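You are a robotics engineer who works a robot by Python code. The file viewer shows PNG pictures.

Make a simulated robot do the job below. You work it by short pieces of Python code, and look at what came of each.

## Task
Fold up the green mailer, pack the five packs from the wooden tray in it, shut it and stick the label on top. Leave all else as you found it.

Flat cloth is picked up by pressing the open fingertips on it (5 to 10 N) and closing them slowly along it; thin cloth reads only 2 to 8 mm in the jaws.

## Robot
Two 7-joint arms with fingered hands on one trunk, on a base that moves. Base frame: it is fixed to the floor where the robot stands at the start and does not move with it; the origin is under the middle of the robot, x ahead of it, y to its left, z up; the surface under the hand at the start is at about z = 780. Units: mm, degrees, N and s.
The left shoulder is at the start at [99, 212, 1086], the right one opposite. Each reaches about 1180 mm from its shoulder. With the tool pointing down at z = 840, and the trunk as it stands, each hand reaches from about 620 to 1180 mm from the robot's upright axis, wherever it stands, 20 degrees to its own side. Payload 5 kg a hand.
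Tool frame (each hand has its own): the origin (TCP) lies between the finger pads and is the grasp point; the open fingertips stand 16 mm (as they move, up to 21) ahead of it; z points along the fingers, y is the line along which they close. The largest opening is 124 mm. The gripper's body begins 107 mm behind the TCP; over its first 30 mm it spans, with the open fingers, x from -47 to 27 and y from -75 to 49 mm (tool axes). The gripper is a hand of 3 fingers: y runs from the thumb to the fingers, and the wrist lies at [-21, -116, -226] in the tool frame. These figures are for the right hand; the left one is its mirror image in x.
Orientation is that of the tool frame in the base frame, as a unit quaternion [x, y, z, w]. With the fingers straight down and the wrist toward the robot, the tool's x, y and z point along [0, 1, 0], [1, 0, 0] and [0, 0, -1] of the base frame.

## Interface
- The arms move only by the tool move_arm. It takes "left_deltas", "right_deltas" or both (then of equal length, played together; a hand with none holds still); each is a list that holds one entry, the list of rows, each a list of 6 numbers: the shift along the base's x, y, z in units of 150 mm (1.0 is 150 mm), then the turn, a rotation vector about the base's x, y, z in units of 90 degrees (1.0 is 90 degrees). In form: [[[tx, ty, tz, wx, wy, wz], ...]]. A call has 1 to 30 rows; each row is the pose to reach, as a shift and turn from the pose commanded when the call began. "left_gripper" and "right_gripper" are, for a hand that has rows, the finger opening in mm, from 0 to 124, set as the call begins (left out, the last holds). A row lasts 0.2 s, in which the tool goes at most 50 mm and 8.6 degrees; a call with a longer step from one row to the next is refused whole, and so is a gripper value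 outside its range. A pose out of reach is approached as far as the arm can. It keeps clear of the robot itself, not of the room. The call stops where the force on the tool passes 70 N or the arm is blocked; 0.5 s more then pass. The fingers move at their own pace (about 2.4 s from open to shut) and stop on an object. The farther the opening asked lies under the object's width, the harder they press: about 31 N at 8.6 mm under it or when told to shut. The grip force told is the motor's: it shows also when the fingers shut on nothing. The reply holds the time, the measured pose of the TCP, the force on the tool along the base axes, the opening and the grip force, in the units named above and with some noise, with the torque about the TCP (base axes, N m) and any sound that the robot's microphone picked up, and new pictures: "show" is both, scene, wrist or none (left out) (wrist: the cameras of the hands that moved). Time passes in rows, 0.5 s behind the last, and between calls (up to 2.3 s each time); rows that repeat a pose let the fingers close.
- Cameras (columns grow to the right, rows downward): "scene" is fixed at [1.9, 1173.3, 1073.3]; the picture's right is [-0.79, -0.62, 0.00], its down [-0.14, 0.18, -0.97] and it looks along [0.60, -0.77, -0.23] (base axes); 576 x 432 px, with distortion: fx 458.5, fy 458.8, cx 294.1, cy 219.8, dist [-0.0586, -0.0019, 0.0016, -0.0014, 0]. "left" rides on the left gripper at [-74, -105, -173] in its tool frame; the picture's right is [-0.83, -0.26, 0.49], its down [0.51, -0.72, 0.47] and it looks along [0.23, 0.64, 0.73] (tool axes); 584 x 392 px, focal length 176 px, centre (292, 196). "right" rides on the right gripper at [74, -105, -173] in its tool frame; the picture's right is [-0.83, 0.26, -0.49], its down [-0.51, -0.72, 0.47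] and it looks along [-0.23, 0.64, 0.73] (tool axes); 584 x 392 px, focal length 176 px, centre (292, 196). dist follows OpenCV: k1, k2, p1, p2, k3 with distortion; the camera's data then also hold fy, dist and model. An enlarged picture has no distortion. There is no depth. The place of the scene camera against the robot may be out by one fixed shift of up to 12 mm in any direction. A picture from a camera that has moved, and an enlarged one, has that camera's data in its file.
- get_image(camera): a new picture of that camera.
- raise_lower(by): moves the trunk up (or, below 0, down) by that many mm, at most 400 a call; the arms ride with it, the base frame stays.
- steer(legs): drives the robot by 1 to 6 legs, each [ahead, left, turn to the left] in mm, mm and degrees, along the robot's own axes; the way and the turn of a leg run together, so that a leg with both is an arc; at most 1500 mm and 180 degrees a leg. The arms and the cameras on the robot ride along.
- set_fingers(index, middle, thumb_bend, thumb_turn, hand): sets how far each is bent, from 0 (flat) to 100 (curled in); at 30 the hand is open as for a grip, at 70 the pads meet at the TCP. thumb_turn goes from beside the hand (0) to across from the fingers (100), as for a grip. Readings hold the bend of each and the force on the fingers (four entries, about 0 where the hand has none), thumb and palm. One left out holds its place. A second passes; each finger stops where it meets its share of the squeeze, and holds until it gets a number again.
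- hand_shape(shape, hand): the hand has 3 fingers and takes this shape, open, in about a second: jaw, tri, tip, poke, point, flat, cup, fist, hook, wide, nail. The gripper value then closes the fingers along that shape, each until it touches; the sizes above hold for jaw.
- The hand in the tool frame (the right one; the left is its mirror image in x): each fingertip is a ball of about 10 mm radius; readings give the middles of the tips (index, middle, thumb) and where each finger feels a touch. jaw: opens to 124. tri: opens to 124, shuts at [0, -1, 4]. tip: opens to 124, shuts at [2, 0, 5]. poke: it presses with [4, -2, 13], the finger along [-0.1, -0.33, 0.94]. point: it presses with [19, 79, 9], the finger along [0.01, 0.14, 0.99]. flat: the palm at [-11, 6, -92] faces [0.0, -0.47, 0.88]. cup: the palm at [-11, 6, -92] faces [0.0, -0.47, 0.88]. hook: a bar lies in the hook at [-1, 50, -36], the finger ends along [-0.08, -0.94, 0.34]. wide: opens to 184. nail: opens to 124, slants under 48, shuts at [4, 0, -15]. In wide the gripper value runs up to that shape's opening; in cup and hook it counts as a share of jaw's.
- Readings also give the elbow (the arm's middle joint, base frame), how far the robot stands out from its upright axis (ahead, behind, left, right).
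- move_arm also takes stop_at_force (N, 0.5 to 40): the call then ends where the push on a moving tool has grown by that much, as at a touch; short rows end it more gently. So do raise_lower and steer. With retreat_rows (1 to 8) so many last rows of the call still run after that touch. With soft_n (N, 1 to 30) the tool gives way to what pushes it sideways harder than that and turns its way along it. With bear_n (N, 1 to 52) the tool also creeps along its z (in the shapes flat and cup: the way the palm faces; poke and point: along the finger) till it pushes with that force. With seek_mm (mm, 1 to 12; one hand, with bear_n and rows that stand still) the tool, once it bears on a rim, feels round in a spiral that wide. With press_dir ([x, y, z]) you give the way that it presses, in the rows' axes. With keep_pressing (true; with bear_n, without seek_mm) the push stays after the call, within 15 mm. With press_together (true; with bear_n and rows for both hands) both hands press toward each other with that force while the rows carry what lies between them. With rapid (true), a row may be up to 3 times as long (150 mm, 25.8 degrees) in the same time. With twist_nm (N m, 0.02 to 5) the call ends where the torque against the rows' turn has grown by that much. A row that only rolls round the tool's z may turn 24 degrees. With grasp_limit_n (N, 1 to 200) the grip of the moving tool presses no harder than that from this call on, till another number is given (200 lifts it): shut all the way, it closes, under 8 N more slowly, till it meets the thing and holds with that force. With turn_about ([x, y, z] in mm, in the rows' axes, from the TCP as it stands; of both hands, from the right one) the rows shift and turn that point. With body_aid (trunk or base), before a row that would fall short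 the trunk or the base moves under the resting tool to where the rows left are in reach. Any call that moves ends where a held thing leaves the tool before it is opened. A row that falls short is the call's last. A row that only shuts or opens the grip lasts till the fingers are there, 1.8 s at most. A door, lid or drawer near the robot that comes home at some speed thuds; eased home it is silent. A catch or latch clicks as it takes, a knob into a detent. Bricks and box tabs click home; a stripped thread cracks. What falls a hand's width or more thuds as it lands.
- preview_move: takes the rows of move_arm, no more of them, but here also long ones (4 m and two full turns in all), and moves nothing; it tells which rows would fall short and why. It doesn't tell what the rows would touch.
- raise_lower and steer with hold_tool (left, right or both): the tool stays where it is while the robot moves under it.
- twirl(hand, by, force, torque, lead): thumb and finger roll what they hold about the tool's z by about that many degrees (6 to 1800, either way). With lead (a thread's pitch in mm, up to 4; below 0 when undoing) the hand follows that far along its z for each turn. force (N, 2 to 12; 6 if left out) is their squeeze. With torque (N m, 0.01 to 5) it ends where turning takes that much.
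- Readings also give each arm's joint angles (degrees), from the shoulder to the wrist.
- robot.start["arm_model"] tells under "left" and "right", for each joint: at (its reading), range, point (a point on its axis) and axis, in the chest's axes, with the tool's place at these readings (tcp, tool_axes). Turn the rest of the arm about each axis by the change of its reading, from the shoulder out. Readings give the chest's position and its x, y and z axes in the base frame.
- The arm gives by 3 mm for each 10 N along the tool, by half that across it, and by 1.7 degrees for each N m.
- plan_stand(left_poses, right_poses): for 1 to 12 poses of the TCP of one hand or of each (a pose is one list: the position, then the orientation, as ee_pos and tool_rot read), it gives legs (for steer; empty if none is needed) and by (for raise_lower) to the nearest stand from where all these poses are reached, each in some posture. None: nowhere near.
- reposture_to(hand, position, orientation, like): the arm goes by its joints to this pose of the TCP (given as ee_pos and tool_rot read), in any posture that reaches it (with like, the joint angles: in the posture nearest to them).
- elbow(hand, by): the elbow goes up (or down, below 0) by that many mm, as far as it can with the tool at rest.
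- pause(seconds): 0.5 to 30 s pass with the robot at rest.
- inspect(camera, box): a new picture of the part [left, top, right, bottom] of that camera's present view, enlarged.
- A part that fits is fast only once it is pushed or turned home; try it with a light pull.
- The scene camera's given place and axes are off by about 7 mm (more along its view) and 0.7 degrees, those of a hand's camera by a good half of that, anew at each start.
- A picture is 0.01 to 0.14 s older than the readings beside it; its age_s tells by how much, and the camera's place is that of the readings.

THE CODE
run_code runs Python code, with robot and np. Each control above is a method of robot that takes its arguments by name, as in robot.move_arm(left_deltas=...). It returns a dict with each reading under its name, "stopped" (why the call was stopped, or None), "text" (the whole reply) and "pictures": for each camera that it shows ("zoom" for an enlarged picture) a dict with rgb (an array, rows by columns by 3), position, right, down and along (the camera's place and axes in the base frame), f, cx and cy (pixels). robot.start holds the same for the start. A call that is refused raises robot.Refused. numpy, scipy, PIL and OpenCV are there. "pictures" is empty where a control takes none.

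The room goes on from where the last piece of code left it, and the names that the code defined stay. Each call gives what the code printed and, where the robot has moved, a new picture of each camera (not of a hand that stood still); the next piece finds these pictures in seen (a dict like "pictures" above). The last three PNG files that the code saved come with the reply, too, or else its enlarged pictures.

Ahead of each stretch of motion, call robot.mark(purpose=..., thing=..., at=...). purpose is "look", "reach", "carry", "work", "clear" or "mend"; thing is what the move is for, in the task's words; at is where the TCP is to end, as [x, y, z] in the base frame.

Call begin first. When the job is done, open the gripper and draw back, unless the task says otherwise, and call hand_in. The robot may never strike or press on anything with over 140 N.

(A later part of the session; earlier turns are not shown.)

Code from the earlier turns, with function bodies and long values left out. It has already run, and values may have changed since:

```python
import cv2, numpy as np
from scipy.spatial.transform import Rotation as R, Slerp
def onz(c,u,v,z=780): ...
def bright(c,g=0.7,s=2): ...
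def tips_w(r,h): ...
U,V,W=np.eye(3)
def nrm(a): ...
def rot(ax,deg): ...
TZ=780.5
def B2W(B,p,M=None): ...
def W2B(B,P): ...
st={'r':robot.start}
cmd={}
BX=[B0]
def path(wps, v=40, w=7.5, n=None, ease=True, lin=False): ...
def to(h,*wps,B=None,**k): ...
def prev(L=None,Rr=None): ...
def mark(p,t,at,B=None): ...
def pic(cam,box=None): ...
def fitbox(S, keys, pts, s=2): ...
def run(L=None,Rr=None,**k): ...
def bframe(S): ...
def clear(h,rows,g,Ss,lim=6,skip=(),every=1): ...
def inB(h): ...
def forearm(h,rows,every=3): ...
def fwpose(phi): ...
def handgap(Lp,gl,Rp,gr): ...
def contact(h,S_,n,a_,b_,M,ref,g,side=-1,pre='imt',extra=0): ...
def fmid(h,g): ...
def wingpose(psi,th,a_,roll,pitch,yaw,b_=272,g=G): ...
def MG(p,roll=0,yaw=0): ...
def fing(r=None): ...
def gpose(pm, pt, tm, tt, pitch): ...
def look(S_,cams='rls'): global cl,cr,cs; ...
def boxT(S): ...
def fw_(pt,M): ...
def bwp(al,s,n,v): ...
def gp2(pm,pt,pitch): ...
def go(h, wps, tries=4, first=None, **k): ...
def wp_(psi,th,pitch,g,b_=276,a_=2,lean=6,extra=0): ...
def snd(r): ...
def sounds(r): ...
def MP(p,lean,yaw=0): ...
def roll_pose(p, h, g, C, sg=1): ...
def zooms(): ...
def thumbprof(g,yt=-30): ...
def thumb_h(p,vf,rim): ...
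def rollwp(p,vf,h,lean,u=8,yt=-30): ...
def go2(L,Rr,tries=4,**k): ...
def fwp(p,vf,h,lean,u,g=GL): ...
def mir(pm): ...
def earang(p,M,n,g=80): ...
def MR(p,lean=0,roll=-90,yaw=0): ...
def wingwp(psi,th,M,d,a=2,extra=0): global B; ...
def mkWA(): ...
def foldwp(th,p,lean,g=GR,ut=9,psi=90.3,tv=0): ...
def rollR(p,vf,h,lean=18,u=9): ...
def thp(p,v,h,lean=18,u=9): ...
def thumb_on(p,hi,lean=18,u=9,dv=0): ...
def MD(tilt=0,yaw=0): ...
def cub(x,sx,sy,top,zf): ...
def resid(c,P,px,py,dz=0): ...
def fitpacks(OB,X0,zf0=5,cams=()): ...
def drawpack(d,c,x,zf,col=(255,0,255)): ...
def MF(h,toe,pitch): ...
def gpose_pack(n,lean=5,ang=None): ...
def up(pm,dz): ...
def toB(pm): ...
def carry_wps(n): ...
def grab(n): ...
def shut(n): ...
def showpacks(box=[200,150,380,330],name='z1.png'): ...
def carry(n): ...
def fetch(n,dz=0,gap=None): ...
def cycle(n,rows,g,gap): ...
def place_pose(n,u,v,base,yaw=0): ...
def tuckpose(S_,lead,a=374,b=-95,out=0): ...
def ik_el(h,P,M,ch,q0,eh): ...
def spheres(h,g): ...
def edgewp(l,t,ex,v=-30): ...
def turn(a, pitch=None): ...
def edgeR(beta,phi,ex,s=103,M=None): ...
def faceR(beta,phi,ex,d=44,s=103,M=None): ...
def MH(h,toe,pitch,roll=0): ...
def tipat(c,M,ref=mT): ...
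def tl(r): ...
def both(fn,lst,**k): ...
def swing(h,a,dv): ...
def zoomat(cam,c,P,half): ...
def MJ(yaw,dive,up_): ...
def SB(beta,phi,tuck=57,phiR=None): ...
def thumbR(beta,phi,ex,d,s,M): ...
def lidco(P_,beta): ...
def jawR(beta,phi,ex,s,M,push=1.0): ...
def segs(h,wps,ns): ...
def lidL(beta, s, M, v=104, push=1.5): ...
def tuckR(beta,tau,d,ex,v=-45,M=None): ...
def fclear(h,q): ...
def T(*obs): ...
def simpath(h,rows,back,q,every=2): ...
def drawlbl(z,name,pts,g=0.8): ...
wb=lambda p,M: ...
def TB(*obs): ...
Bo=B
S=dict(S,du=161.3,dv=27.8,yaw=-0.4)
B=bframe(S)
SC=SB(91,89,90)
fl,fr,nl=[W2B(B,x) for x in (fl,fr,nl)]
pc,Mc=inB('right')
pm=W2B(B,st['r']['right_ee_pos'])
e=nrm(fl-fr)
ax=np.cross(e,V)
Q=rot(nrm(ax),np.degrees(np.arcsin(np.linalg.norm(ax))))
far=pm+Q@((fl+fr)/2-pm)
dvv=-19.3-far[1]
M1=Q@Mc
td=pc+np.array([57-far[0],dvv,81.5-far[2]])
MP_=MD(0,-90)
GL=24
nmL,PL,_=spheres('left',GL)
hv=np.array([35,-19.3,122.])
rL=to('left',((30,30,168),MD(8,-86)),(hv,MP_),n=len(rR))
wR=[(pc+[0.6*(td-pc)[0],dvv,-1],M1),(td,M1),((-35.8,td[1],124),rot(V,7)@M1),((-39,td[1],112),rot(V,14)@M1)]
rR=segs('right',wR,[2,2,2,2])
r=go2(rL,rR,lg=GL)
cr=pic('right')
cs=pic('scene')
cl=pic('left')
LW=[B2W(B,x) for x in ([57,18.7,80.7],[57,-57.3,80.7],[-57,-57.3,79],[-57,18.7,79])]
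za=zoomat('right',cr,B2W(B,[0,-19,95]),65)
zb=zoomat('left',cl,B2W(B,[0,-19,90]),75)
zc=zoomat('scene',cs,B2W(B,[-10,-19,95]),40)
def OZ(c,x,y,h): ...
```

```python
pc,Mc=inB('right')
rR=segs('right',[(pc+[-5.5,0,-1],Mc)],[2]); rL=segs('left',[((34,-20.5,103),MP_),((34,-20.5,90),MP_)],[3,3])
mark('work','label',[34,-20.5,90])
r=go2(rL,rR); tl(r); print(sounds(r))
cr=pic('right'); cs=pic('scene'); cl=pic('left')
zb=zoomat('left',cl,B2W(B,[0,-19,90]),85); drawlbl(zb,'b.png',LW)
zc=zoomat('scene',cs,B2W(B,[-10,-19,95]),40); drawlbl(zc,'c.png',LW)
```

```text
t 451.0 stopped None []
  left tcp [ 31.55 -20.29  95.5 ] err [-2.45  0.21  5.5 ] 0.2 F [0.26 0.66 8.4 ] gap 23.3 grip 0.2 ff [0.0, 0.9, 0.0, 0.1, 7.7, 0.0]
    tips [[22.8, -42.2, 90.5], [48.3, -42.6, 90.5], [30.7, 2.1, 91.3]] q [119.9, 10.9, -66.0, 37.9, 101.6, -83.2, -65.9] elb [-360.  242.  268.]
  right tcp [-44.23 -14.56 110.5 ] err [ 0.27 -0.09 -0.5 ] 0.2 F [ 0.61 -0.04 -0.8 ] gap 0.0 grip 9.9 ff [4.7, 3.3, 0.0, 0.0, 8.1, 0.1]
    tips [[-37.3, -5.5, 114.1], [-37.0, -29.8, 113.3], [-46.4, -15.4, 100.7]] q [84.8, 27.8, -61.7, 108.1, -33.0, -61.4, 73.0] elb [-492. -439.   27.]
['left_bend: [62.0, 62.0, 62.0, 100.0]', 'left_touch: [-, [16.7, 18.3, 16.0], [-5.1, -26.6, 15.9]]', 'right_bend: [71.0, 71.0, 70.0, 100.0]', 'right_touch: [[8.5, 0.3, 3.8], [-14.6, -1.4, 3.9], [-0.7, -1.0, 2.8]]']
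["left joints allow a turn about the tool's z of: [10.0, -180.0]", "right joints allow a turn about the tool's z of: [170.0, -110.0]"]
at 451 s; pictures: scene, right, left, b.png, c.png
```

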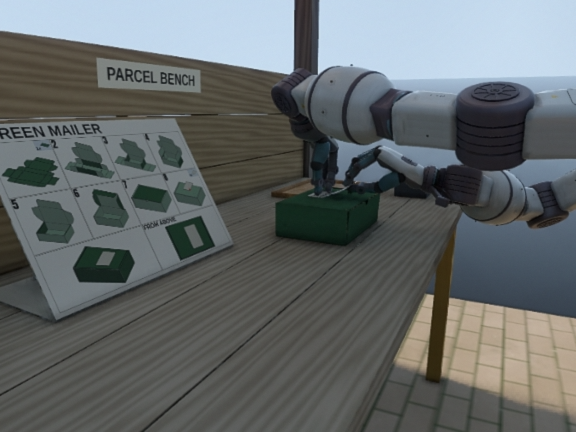

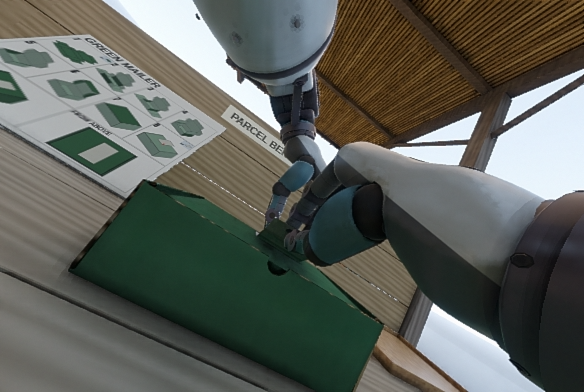

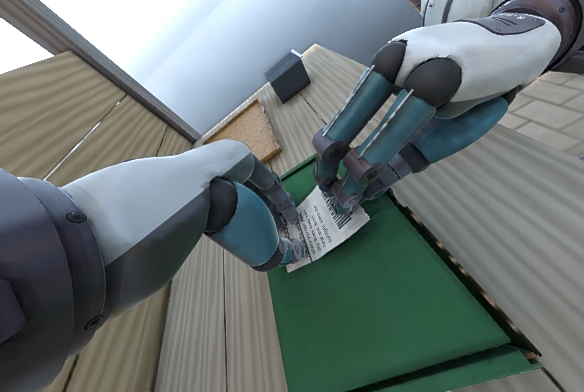

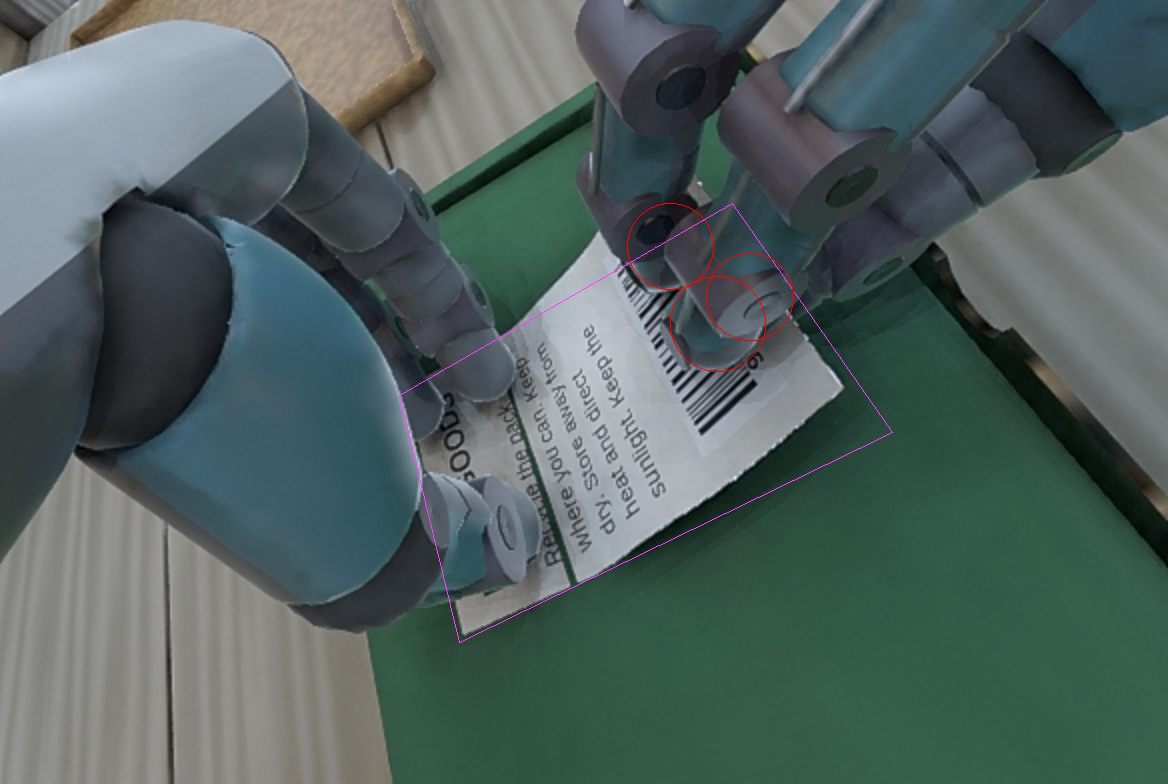

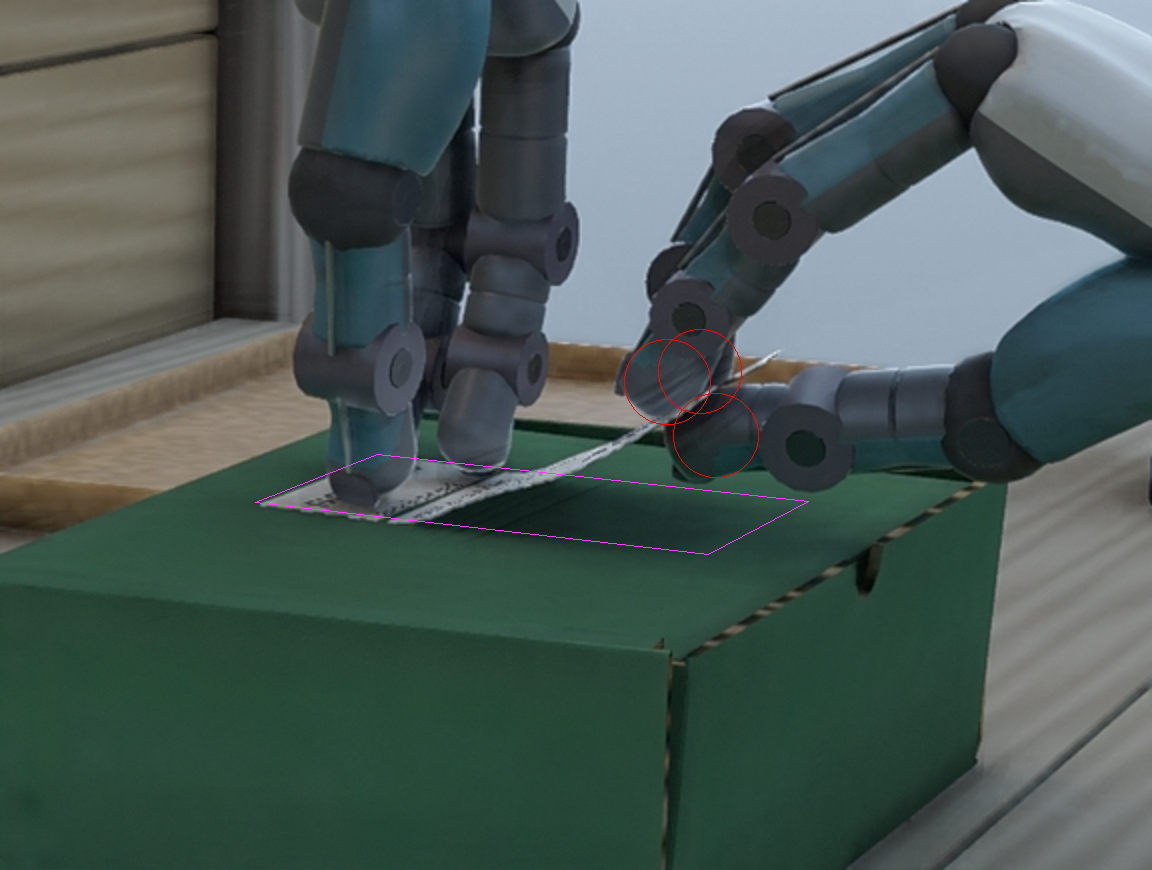

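```python
pc,Mc=inB('right')
rR=segs('right',[(pc+[0,0,1],Mc),(pc+[-10,0,3],Mc),(pc+[-32,0,6],Mc),(pc+[-60,0,22],Mc)],[2,2,2,2])
clear('right',rR,12,SC,lim=8)
mark('clear','label',pc+[-60,0,22])
r=run(None,rR,rg=12); tl(r); print(sounds(r))
cr=pic('right'); cs=pic('scene'); cl=pic('left')
zb=zoomat('left',cl,B2W(B,[0,-19,90]),85); drawlbl(zb,'b.png',LW)
zc=zoomat('scene',cs,B2W(B,[-10,-19,95]),40); drawlbl(zc,'c.png',LW)
```

```text
0 [117.  14. 112.] fw:tMI6+0o lid:tI-0o tuck:tI+1i
1 [117.  14. 112.] fw:tMI6+1o lid:tI+0o tuck:tI+1i
2 [112.  14. 113.] fw:tI+1i lid:tI+2o tuck:tI+2o
3 [107.  14. 114.] fw:tI+0i lid:tI+3o tuck:tI+3o
4 [ 96.  14. 116.] fw:tI+3o
5 [ 85.  14. 117.] 
6 [ 71.  14. 125.] 
7 [ 57.  14. 133.] 
t 454.7 stopped None []
  left tcp [ 31.97 -22.44  96.2 ] err [-2.03 -1.94  6.2 ] 0.2 F [ 0.96 -2.48  8.  ] gap 23.7 grip 0.0 ff [1.3, 0.8, 0.1, 0.0, 6.5, 0.0]
    tips [[23.6, -45.7, 91.5], [48.7, -44.8, 91.2], [32.2, 1.5, 92.0]] q [119.8, 11.0, -66.0, 38.2, 101.7, -83.1, -65.8] elb [-359.  239.  262.]
  right tcp [-103.64  -13.96  133.  ] err [0.86 0.5  0.  ] 0.2 F [-0.5  -0.81 -0.9 ] gap 11.0 grip 0.0 ff [0.0, 0.1, 0.1, 0.0, 0.8, 0.1]
    tips [[-93.0, -4.4, 142.9], [-90.6, -28.2, 144.7], [-109.1, -15.5, 115.4]] q [83.6, 29.6, -62.0, 117.5, -31.9, -68.0, 69.4] elb [-501. -453.   28.]
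['left_bend: [61.0, 62.0, 62.0, 100.0]', 'left_touch: [[-12.6, 25.0, 17.2], [19.4, 19.0, 16.4], [-5.1, -27.4, 17.4]]', 'right_bend: [66.0, 66.0, 66.0, 100.0]', 'right_touch: [-, -, [-1.7, -8.4, 2.8]]']
["right joints allow a turn about the tool's z of: [140.0, -120.0]"]
at 455 s; pictures: scene, right, b.png, c.png
```

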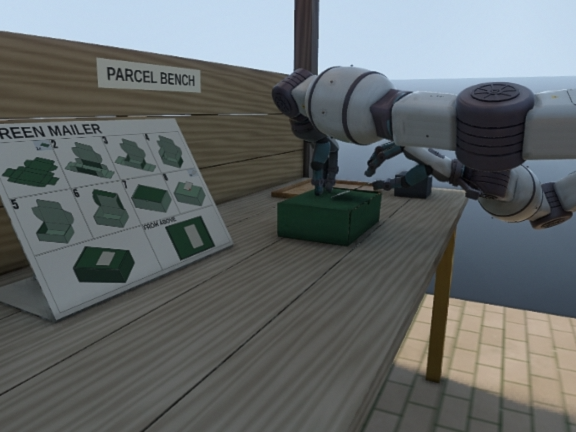

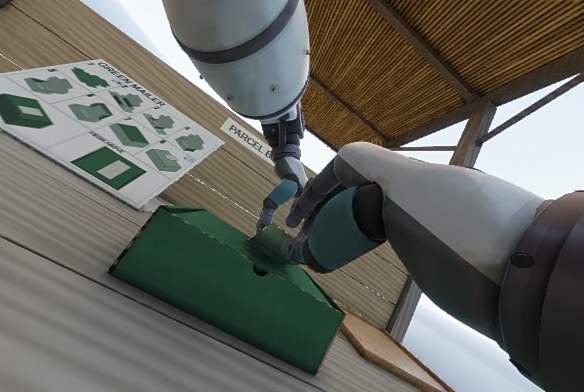

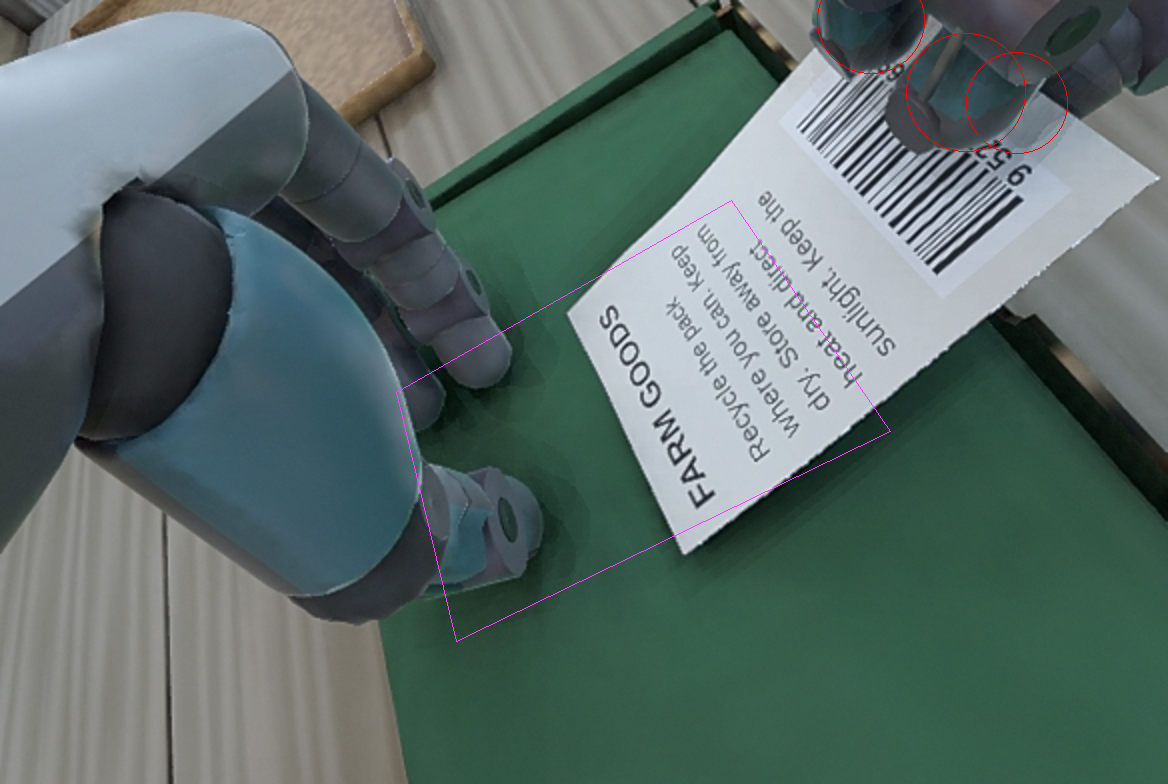

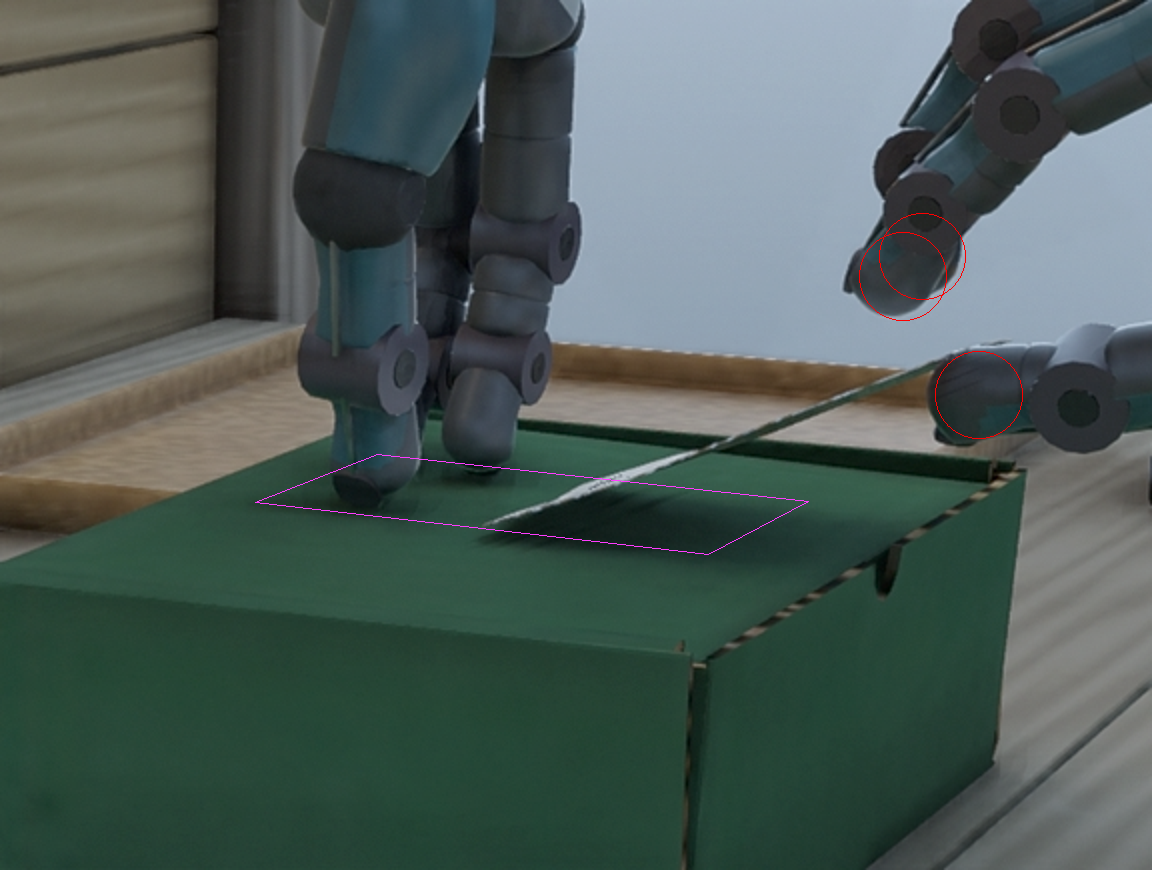

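```python
print([l for l in st['r']['text'].split('\n') if l.startswith('right_')])
za=zoomat('right',cr,B2W(B,[-100,-15,120]),26); bright(za,0.55,2).save('a.png')
zb=zoomat('left',cl,B2W(B,[-100,-15,122]),36); bright(zb,0.7,2).save('b.png')
zc=zoomat('scene',cs,B2W(B,[-85,-15,118]),19); bright(zc,0.7,2).save('c.png')
```

```text
['right_ee_pos: [520.8, 226.1, 913.5]', 'right_tool_rot: [0.501, 0.707, 0.387, 0.317]', 'right_force: [-0.3, -0.9, -0.9]', 'right_wrist_torque: [0.01, 0.02, 0.0]', 'right_finger_gap: 11.0', 'right_finger_force: 0.0', 'right_shape: jaw', 'right_bend: [66.0, 66.0, 66.0, 100.0]', 'right_finger forces: [0.0, 0.1, 0.1, 0.0, 0.8, 0.1]', 'right_fingertips: [[8.1, 14.7, 4.6], [-15.8, 15.3, 5.0], [-0.1, -18.1, 4.0]]', 'right_touch: [-, -, [-1.7, -8.4, 2.8]]', 'right_joint angles: [83.6, 29.6, -62.0, 117.5, -31.9, -68.0, 69.4]', 'right_elbow: [233.0, -291.2, 808.0]']
at 455 s; pictures: a.png, b.png, c.png
```

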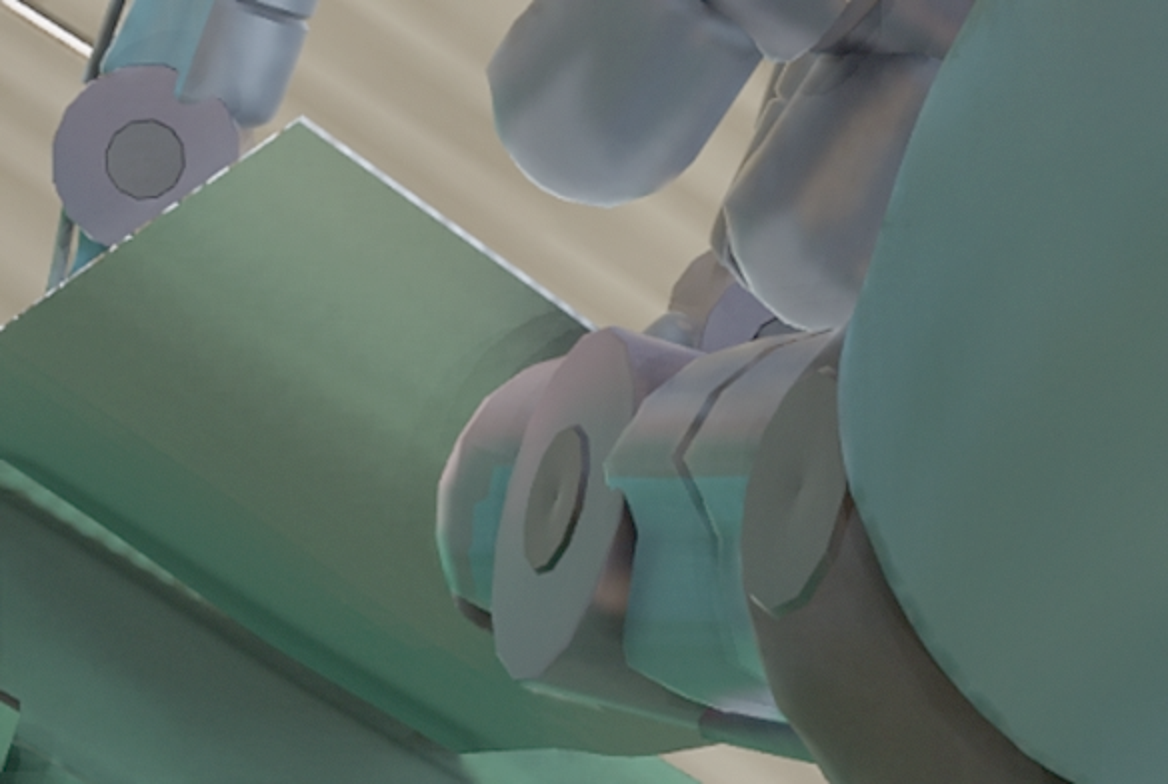

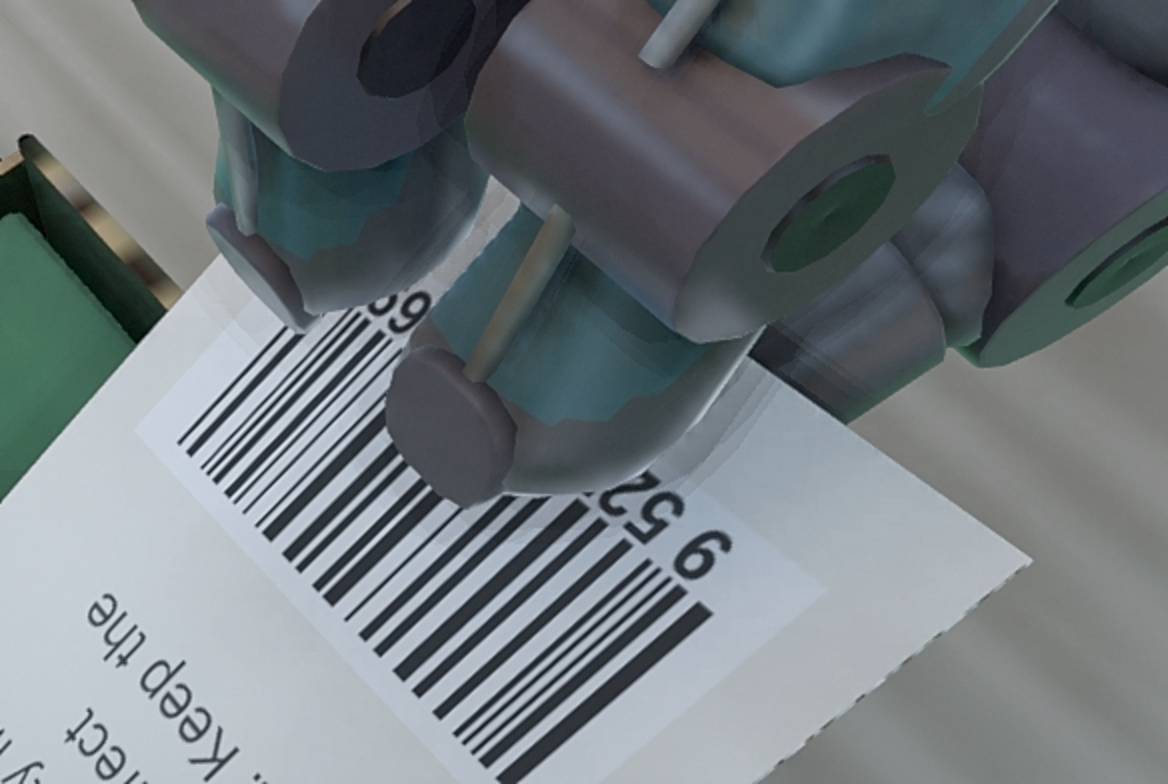

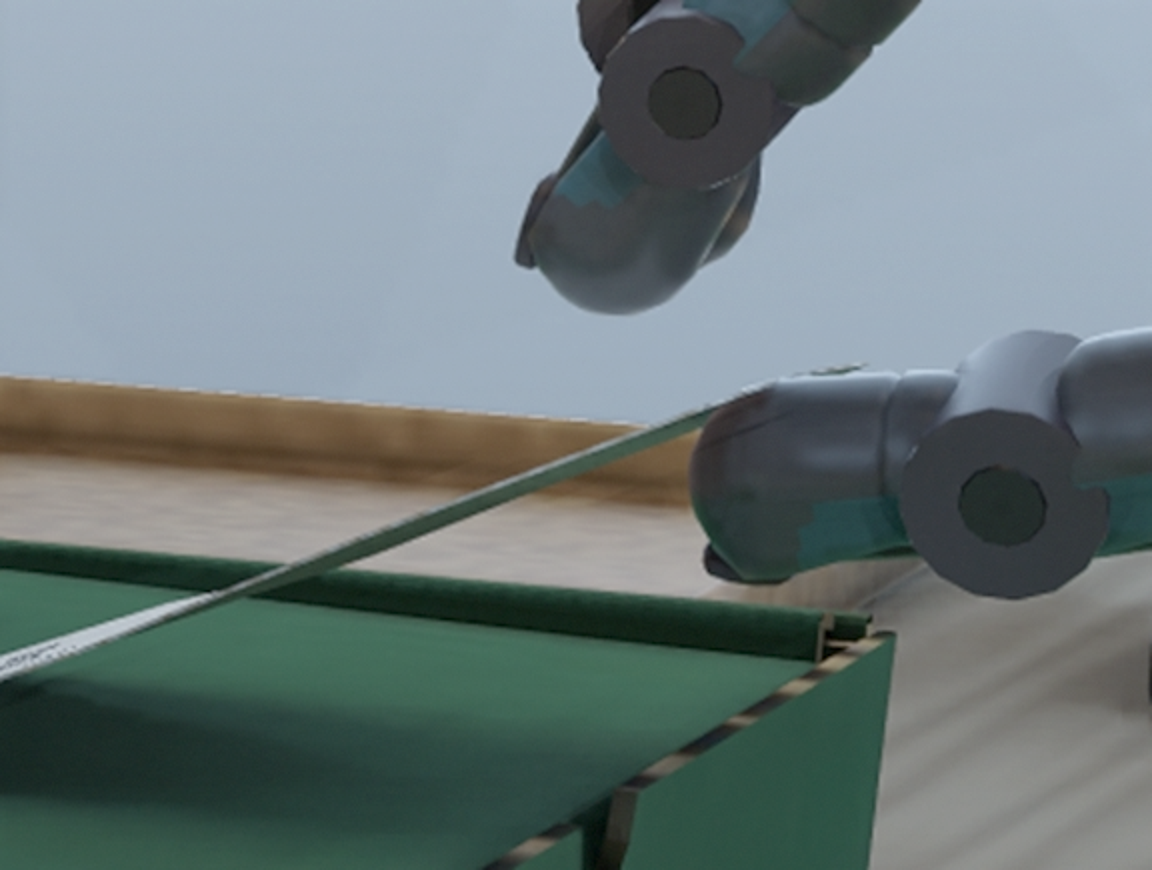

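```python
zl=pic('left',[250,130,570,392]); zs=pic('scene',[260,170,400,260]); zr=pic('right',[95,190,365,385])
for z,n in ((zl,'a.png'),(zs,'b.png'),(zr,'c.png')): bright(z,0.6,2).save(n)
```

```text
at 455 s; pictures: a.png, b.png, c.png
```

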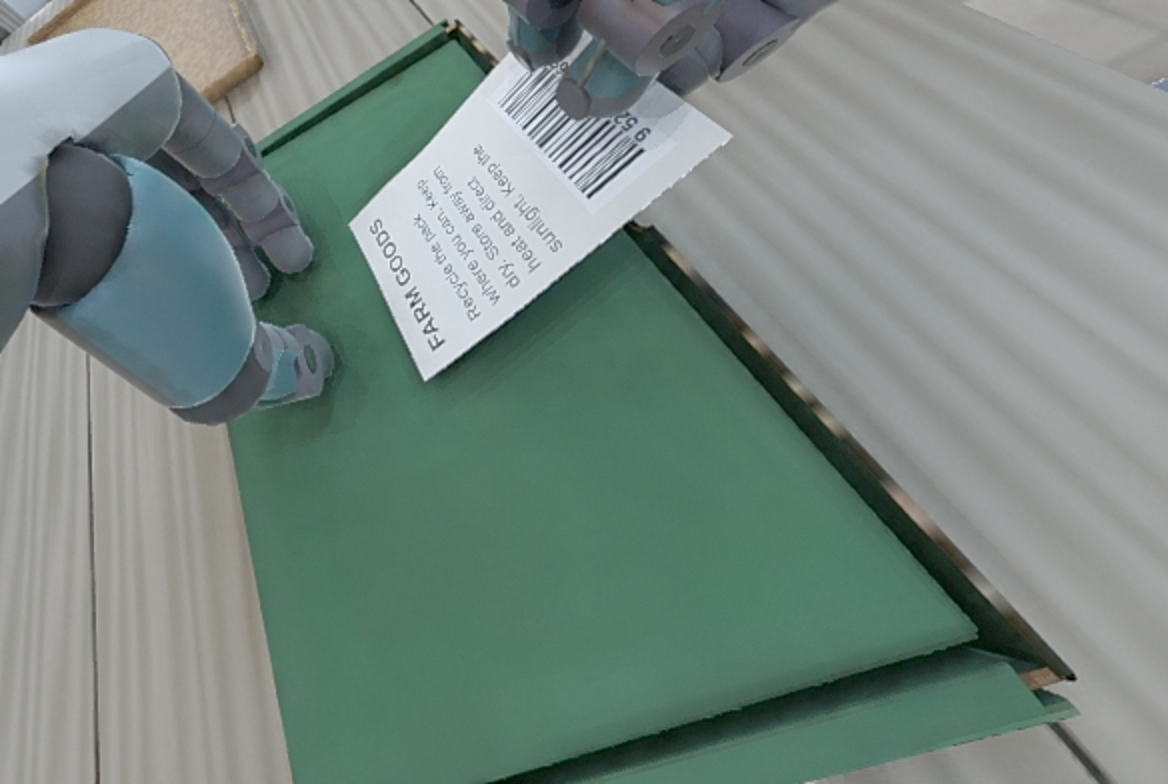

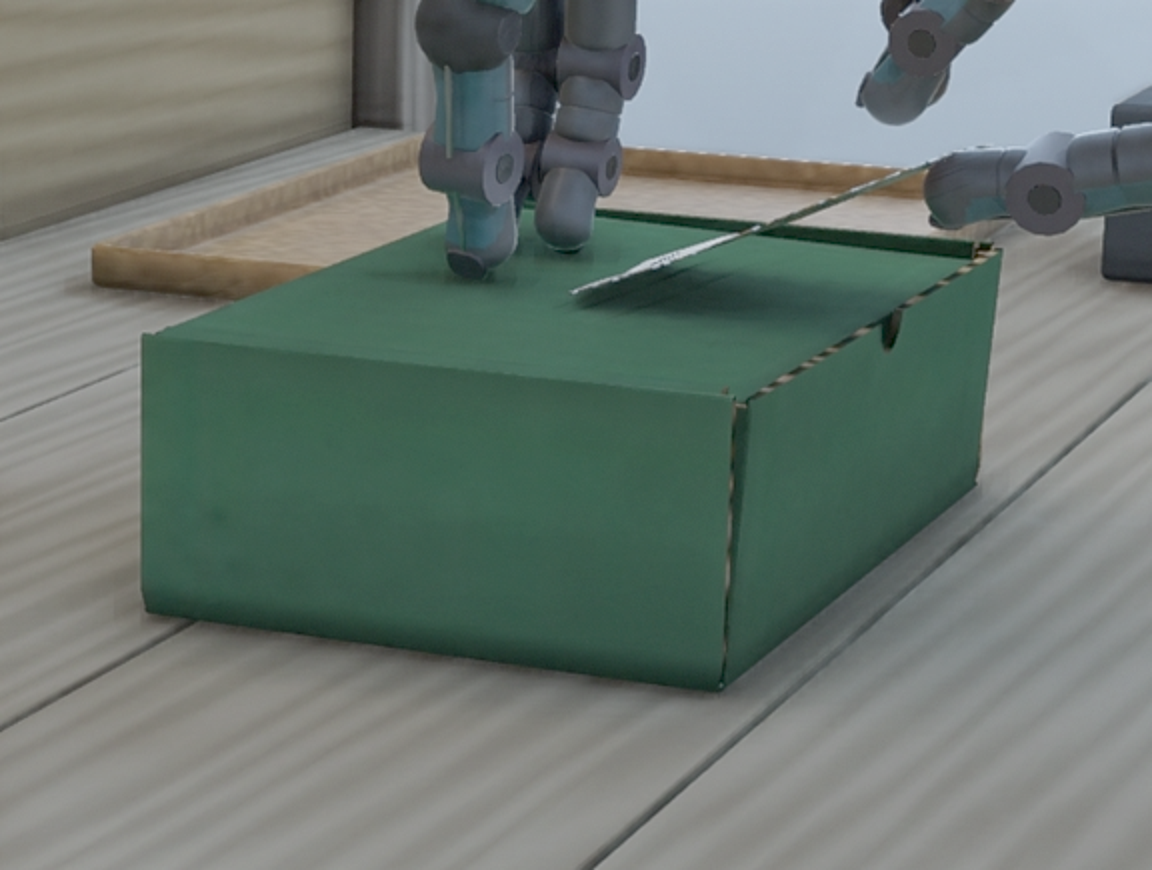

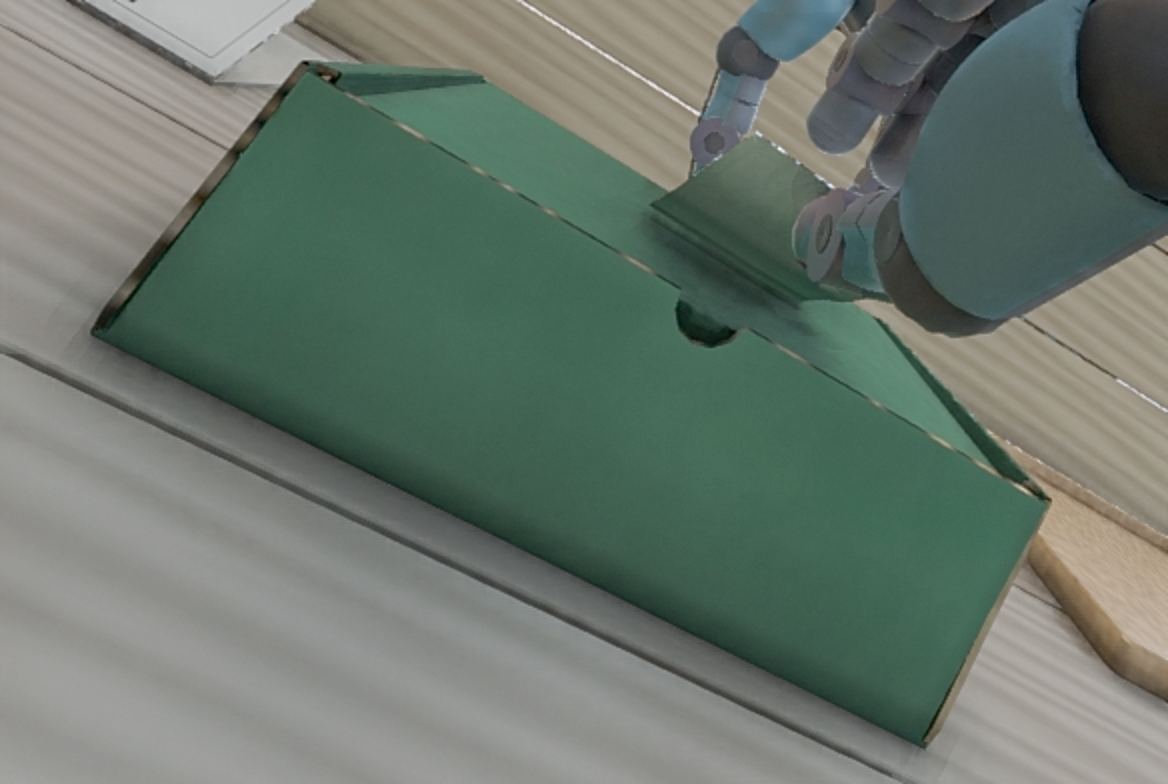

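```python
nl=TB((zl,732,137),(zr,757,135)); fl=TB((zl,425,381),(zr,651,206),(zs,571,293)); fr=TB((zl,350,225),(zr,800,305)); print('nl',nl,'fl',fl,'fr',fr)
nl2=TB((zb,1030,562),(za,303,118)); print(nl2)
print('fr on lid',OZ(zl,350,225,80),'fl on lid',OZ(zl,425,381,80))
th=W2B(B,tips_w(st['r'],'right')[2]); print(th.round(1))
pts=[(zl,'oL',-85.4,206.5,1076,712),(zl,'fw',-162,125.5,1070,677),(zl,'oR',-85.4,-206.5,442,24),
(zs,'oL',85.4,206.5,143,336),(zs,'oL',-85.4,206.5,732,396),(zs,'base',85.4,127.8,145,608),(zs,'base',-83.7,127.8,722,688),(zs,'base',-83.7,-127.8,977,485),(zs,'fw',-162,-125.5,1000,252),(zs,'fw',-162,125.5,747,404),
(zr,'fw',-162,10.5,681,291),(zr,'fw',-162,-10.5,746,329),(zr,'fw',-162,125.5,316,71),(zr,'fw',-162,-125.5,1047,500),(zr,'base',-83.7,127.8,97,332),(zr,'base',-83.7,-127.8,926,744)]
S3=fitbox(SC,['du','dv','yaw','fw'],pts); print(S['du'],S['dv'],S['yaw'])
```

```text
nl (array([-109.3,   17.6,  126.5]), array([0.2, 0.2])) fl (array([-4.5, 23.6, 81.3]), array([0.2, 0.6, 0.7])) fr (array([ -1.4, -53.2,  77. ]), array([0., 0.]))
(array([-109.2,   17.9,  127. ]), array([0.2, 0.2]))
fr on lid [ -2. -51.  80.] fl on lid [-4.2 23.4 80. ]
[-109.1  -15.5  115.4]
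{'du': np.float64(156.3), 'dv': np.float64(27.9), 'yaw': np.float64(0.0), 'fw': np.float64(86.6)} res mm [-2.1 -2.9  0.8  2.2  3.5 -1.3  1.6 -0.3  1.9  0.5  0.8  0.3 -0.2  0.5 -0.1 -0.3  0.9 -1.4  1.6 -1.2  0.9 -1.9 -0.4 -2.7 -1.4 -1.1 -0.2 -1.4  1.
 -1.1 -0.7 -2.7]
161.3 27.8 -0.4
at 455 s; pictures: none, as the robot has not moved
```

```python
S=dict(S,du=156.3,dv=27.9,yaw=0.0); B=bframe(S); BX[0]=B; SC=SB(91,89,90)
LW=[B2W(B,x) for x in ([57,18.7,80.7],[57,-57.3,80.7],[-57,-57.3,79],[-57,18.7,79])]
mTL=np.array([15,130.3,-24.]); iTL=np.array([-16,119,-30.5])
print(st['r']['left_fingertips'])
for t in (15,20,25):
    M=MD(t,-90); print(t,(M@(iTL-mTL)).round(1),(M@(np.array([-50,69,-58.])-mTL)).round(1),(M@(np.array([21,-116,-226.])-mTL)).round())
MFL=MD(18,-90)
hovL=tipat((45,-5,140),MFL,mTL); prL=tipat((44,-25,84),MFL,mTL)
pl,Ml=inB('left'); upL=(pl+[0,12,48],Ml)
clear('left',[B2W(B,*upL)],-1,SC,lim=30); print(handgap(B2W(B,*upL),-1,cmd['right'],0))
rL=path([B2W(B,*upL),B2W(B,*hovL)],n=6); clear('left',rL+[B2W(B,*prL)],-1,SC,lim=14)
forearm('left',rL+[B2W(B,*prL)],every=3); prev([B2W(B,*upL)]+rL+[B2W(B,*prL)],None)
pr,Mr=inB('right'); print(pr.round(1), np.degrees(R.from_matrix(Mr@MD(60,0).T).as_rotvec()).round(1))
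for T_,g_,c_ in ((60,12,(-55,-14,96)),(40,12,(-58,-14,94)),(20,12,(-62,-14,93))):
    M=MD(T_,0);p=np.array(c_)-M@[0,-18,4];x=B2W(B,p,M);print(T_,p.round(),handgap(B2W(B,*prL),-1,x,g_))
```

```text
[[-8.3, 23.3, 4.7], [16.8, 22.3, 5.0], [0.2, -23.9, 4.2]]
15 [-31.   12.6   3.4] [-65.  68.  17.] [  6. 290. 131.]
20 [-31.   12.8   2.2] [-65.   69.2  11. ] [  6. 301. 106.]
25 [-31.   13.    1.1] [-65.   69.9   4.9] [  6. 309.  79.]
0 [195.  19. 138.] 
(66, 'tI', 'mD')
0 [194.  31. 132.] 
1 [192.  55. 120.] 
2 [191.  79. 107.] 
3 [189. 103.  95.] 
4 [187. 127.  83.] 
5 [186. 139.  77.] 
6 [185. 119.  21.] lid:mT-6o oL:tM+13i sL:tM+12o iL:tM+12o
  forearm 0 174 0.0 [121, 13, -64, 38, 103, -86, -66] [-200, 287, 282]
  forearm 3 134 0.0 [115, 21, -58, 42, 110, -85, -73] [-220, 353, 234]
  forearm 6 96 0.0 [109, 22, -56, 39, 112, -83, -80] [-232, 360, 188]
every row is in reach
left fingertips at the last pose, as now bent (base frame): [[617.0, 333.0, 804.0], [640.0, 340.0, 804.0], [614.0, 379.0, 791.0]]
[-99.6 -13.8 133. ] [-3.6 -0.   4. ]
60 [-49. -14. 114.] (39, 'tT', 'iT')
40 [-47. -14. 109.] (30, 'iD', 'iT')
20 [-46. -14. 103.] (19, 'iD', 'iD')
at 455 s; pictures: scene
```

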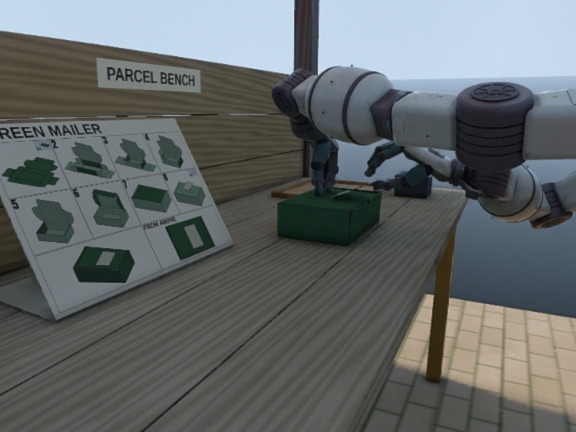

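```python
print(inB('left')); print(inB('right'))
for k in ('upL','hovL','prL','mTL','iTL','MFL','MP_','LW'):
    print(k, globals().get(k))
```

```text
(array([ 38.86, -20.84,  90.  ]), array([[ 1.  , -0.01,  0.  ],
       [-0.01, -1.  ,  0.  ],
       [ 0.  , -0.  , -1.  ]]))
(array([-99.6 , -13.84, 133.  ]), array([[-0.07,  0.5 ,  0.87],
       [ 1.  ,  0.09,  0.03],
       [-0.06,  0.86, -0.5 ]]))
upL (array([ 38.86,  -8.84, 138.  ]), array([[ 1.  , -0.01,  0.  ],
       [-0.01, -1.  ,  0.  ],
       [ 0.  , -0.  , -1.  ]]))
hovL (array([ 30.  , 111.51,  76.91]), array([[ 1.  ,  0.  ,  0.  ],
       [ 0.  , -0.95, -0.31],
       [ 0.  ,  0.31, -0.95]]))
prL (array([29.  , 91.51, 20.91]), array([[ 1.  ,  0.  ,  0.  ],
       [ 0.  , -0.95, -0.31],
       [ 0.  ,  0.31, -0.95]]))
mTL [ 15.  130.3 -24. ]
iTL [-16.  119.  -30.5]
MFL [[ 1.    0.    0.  ]
 [ 0.   -0.95 -0.31]
 [ 0.    0.31 -0.95]]
MP_ [[ 1.  0. -0.]
 [ 0. -1.  0.]
 [ 0. -0. -1.]]
LW [array([664.74, 293.64, 861.2 ]), array([682.5 , 219.74, 861.2 ]), array([571.65, 193.11, 859.5 ]), array([553.9, 267. , 859.5])]
at 455 s; pictures: none, as the robot has not moved
```

```python
from PIL import Image
import cv2
zs=pic('scene')
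Image.fromarray(zs['rgb']).resize((1152,864),Image.LANCZOS).save('/tmp/sc.png')
zr=pic('right'); Image.fromarray(zr['rgb']).resize((1168,784),Image.LANCZOS).save('/tmp/r.png')
zl=pic('left'); Image.fromarray(zl['rgb']).resize((1168,784),Image.LANCZOS).save('/tmp/l.png')
```

```text
at 455 s; pictures: sc.png, r.png, l.png
```

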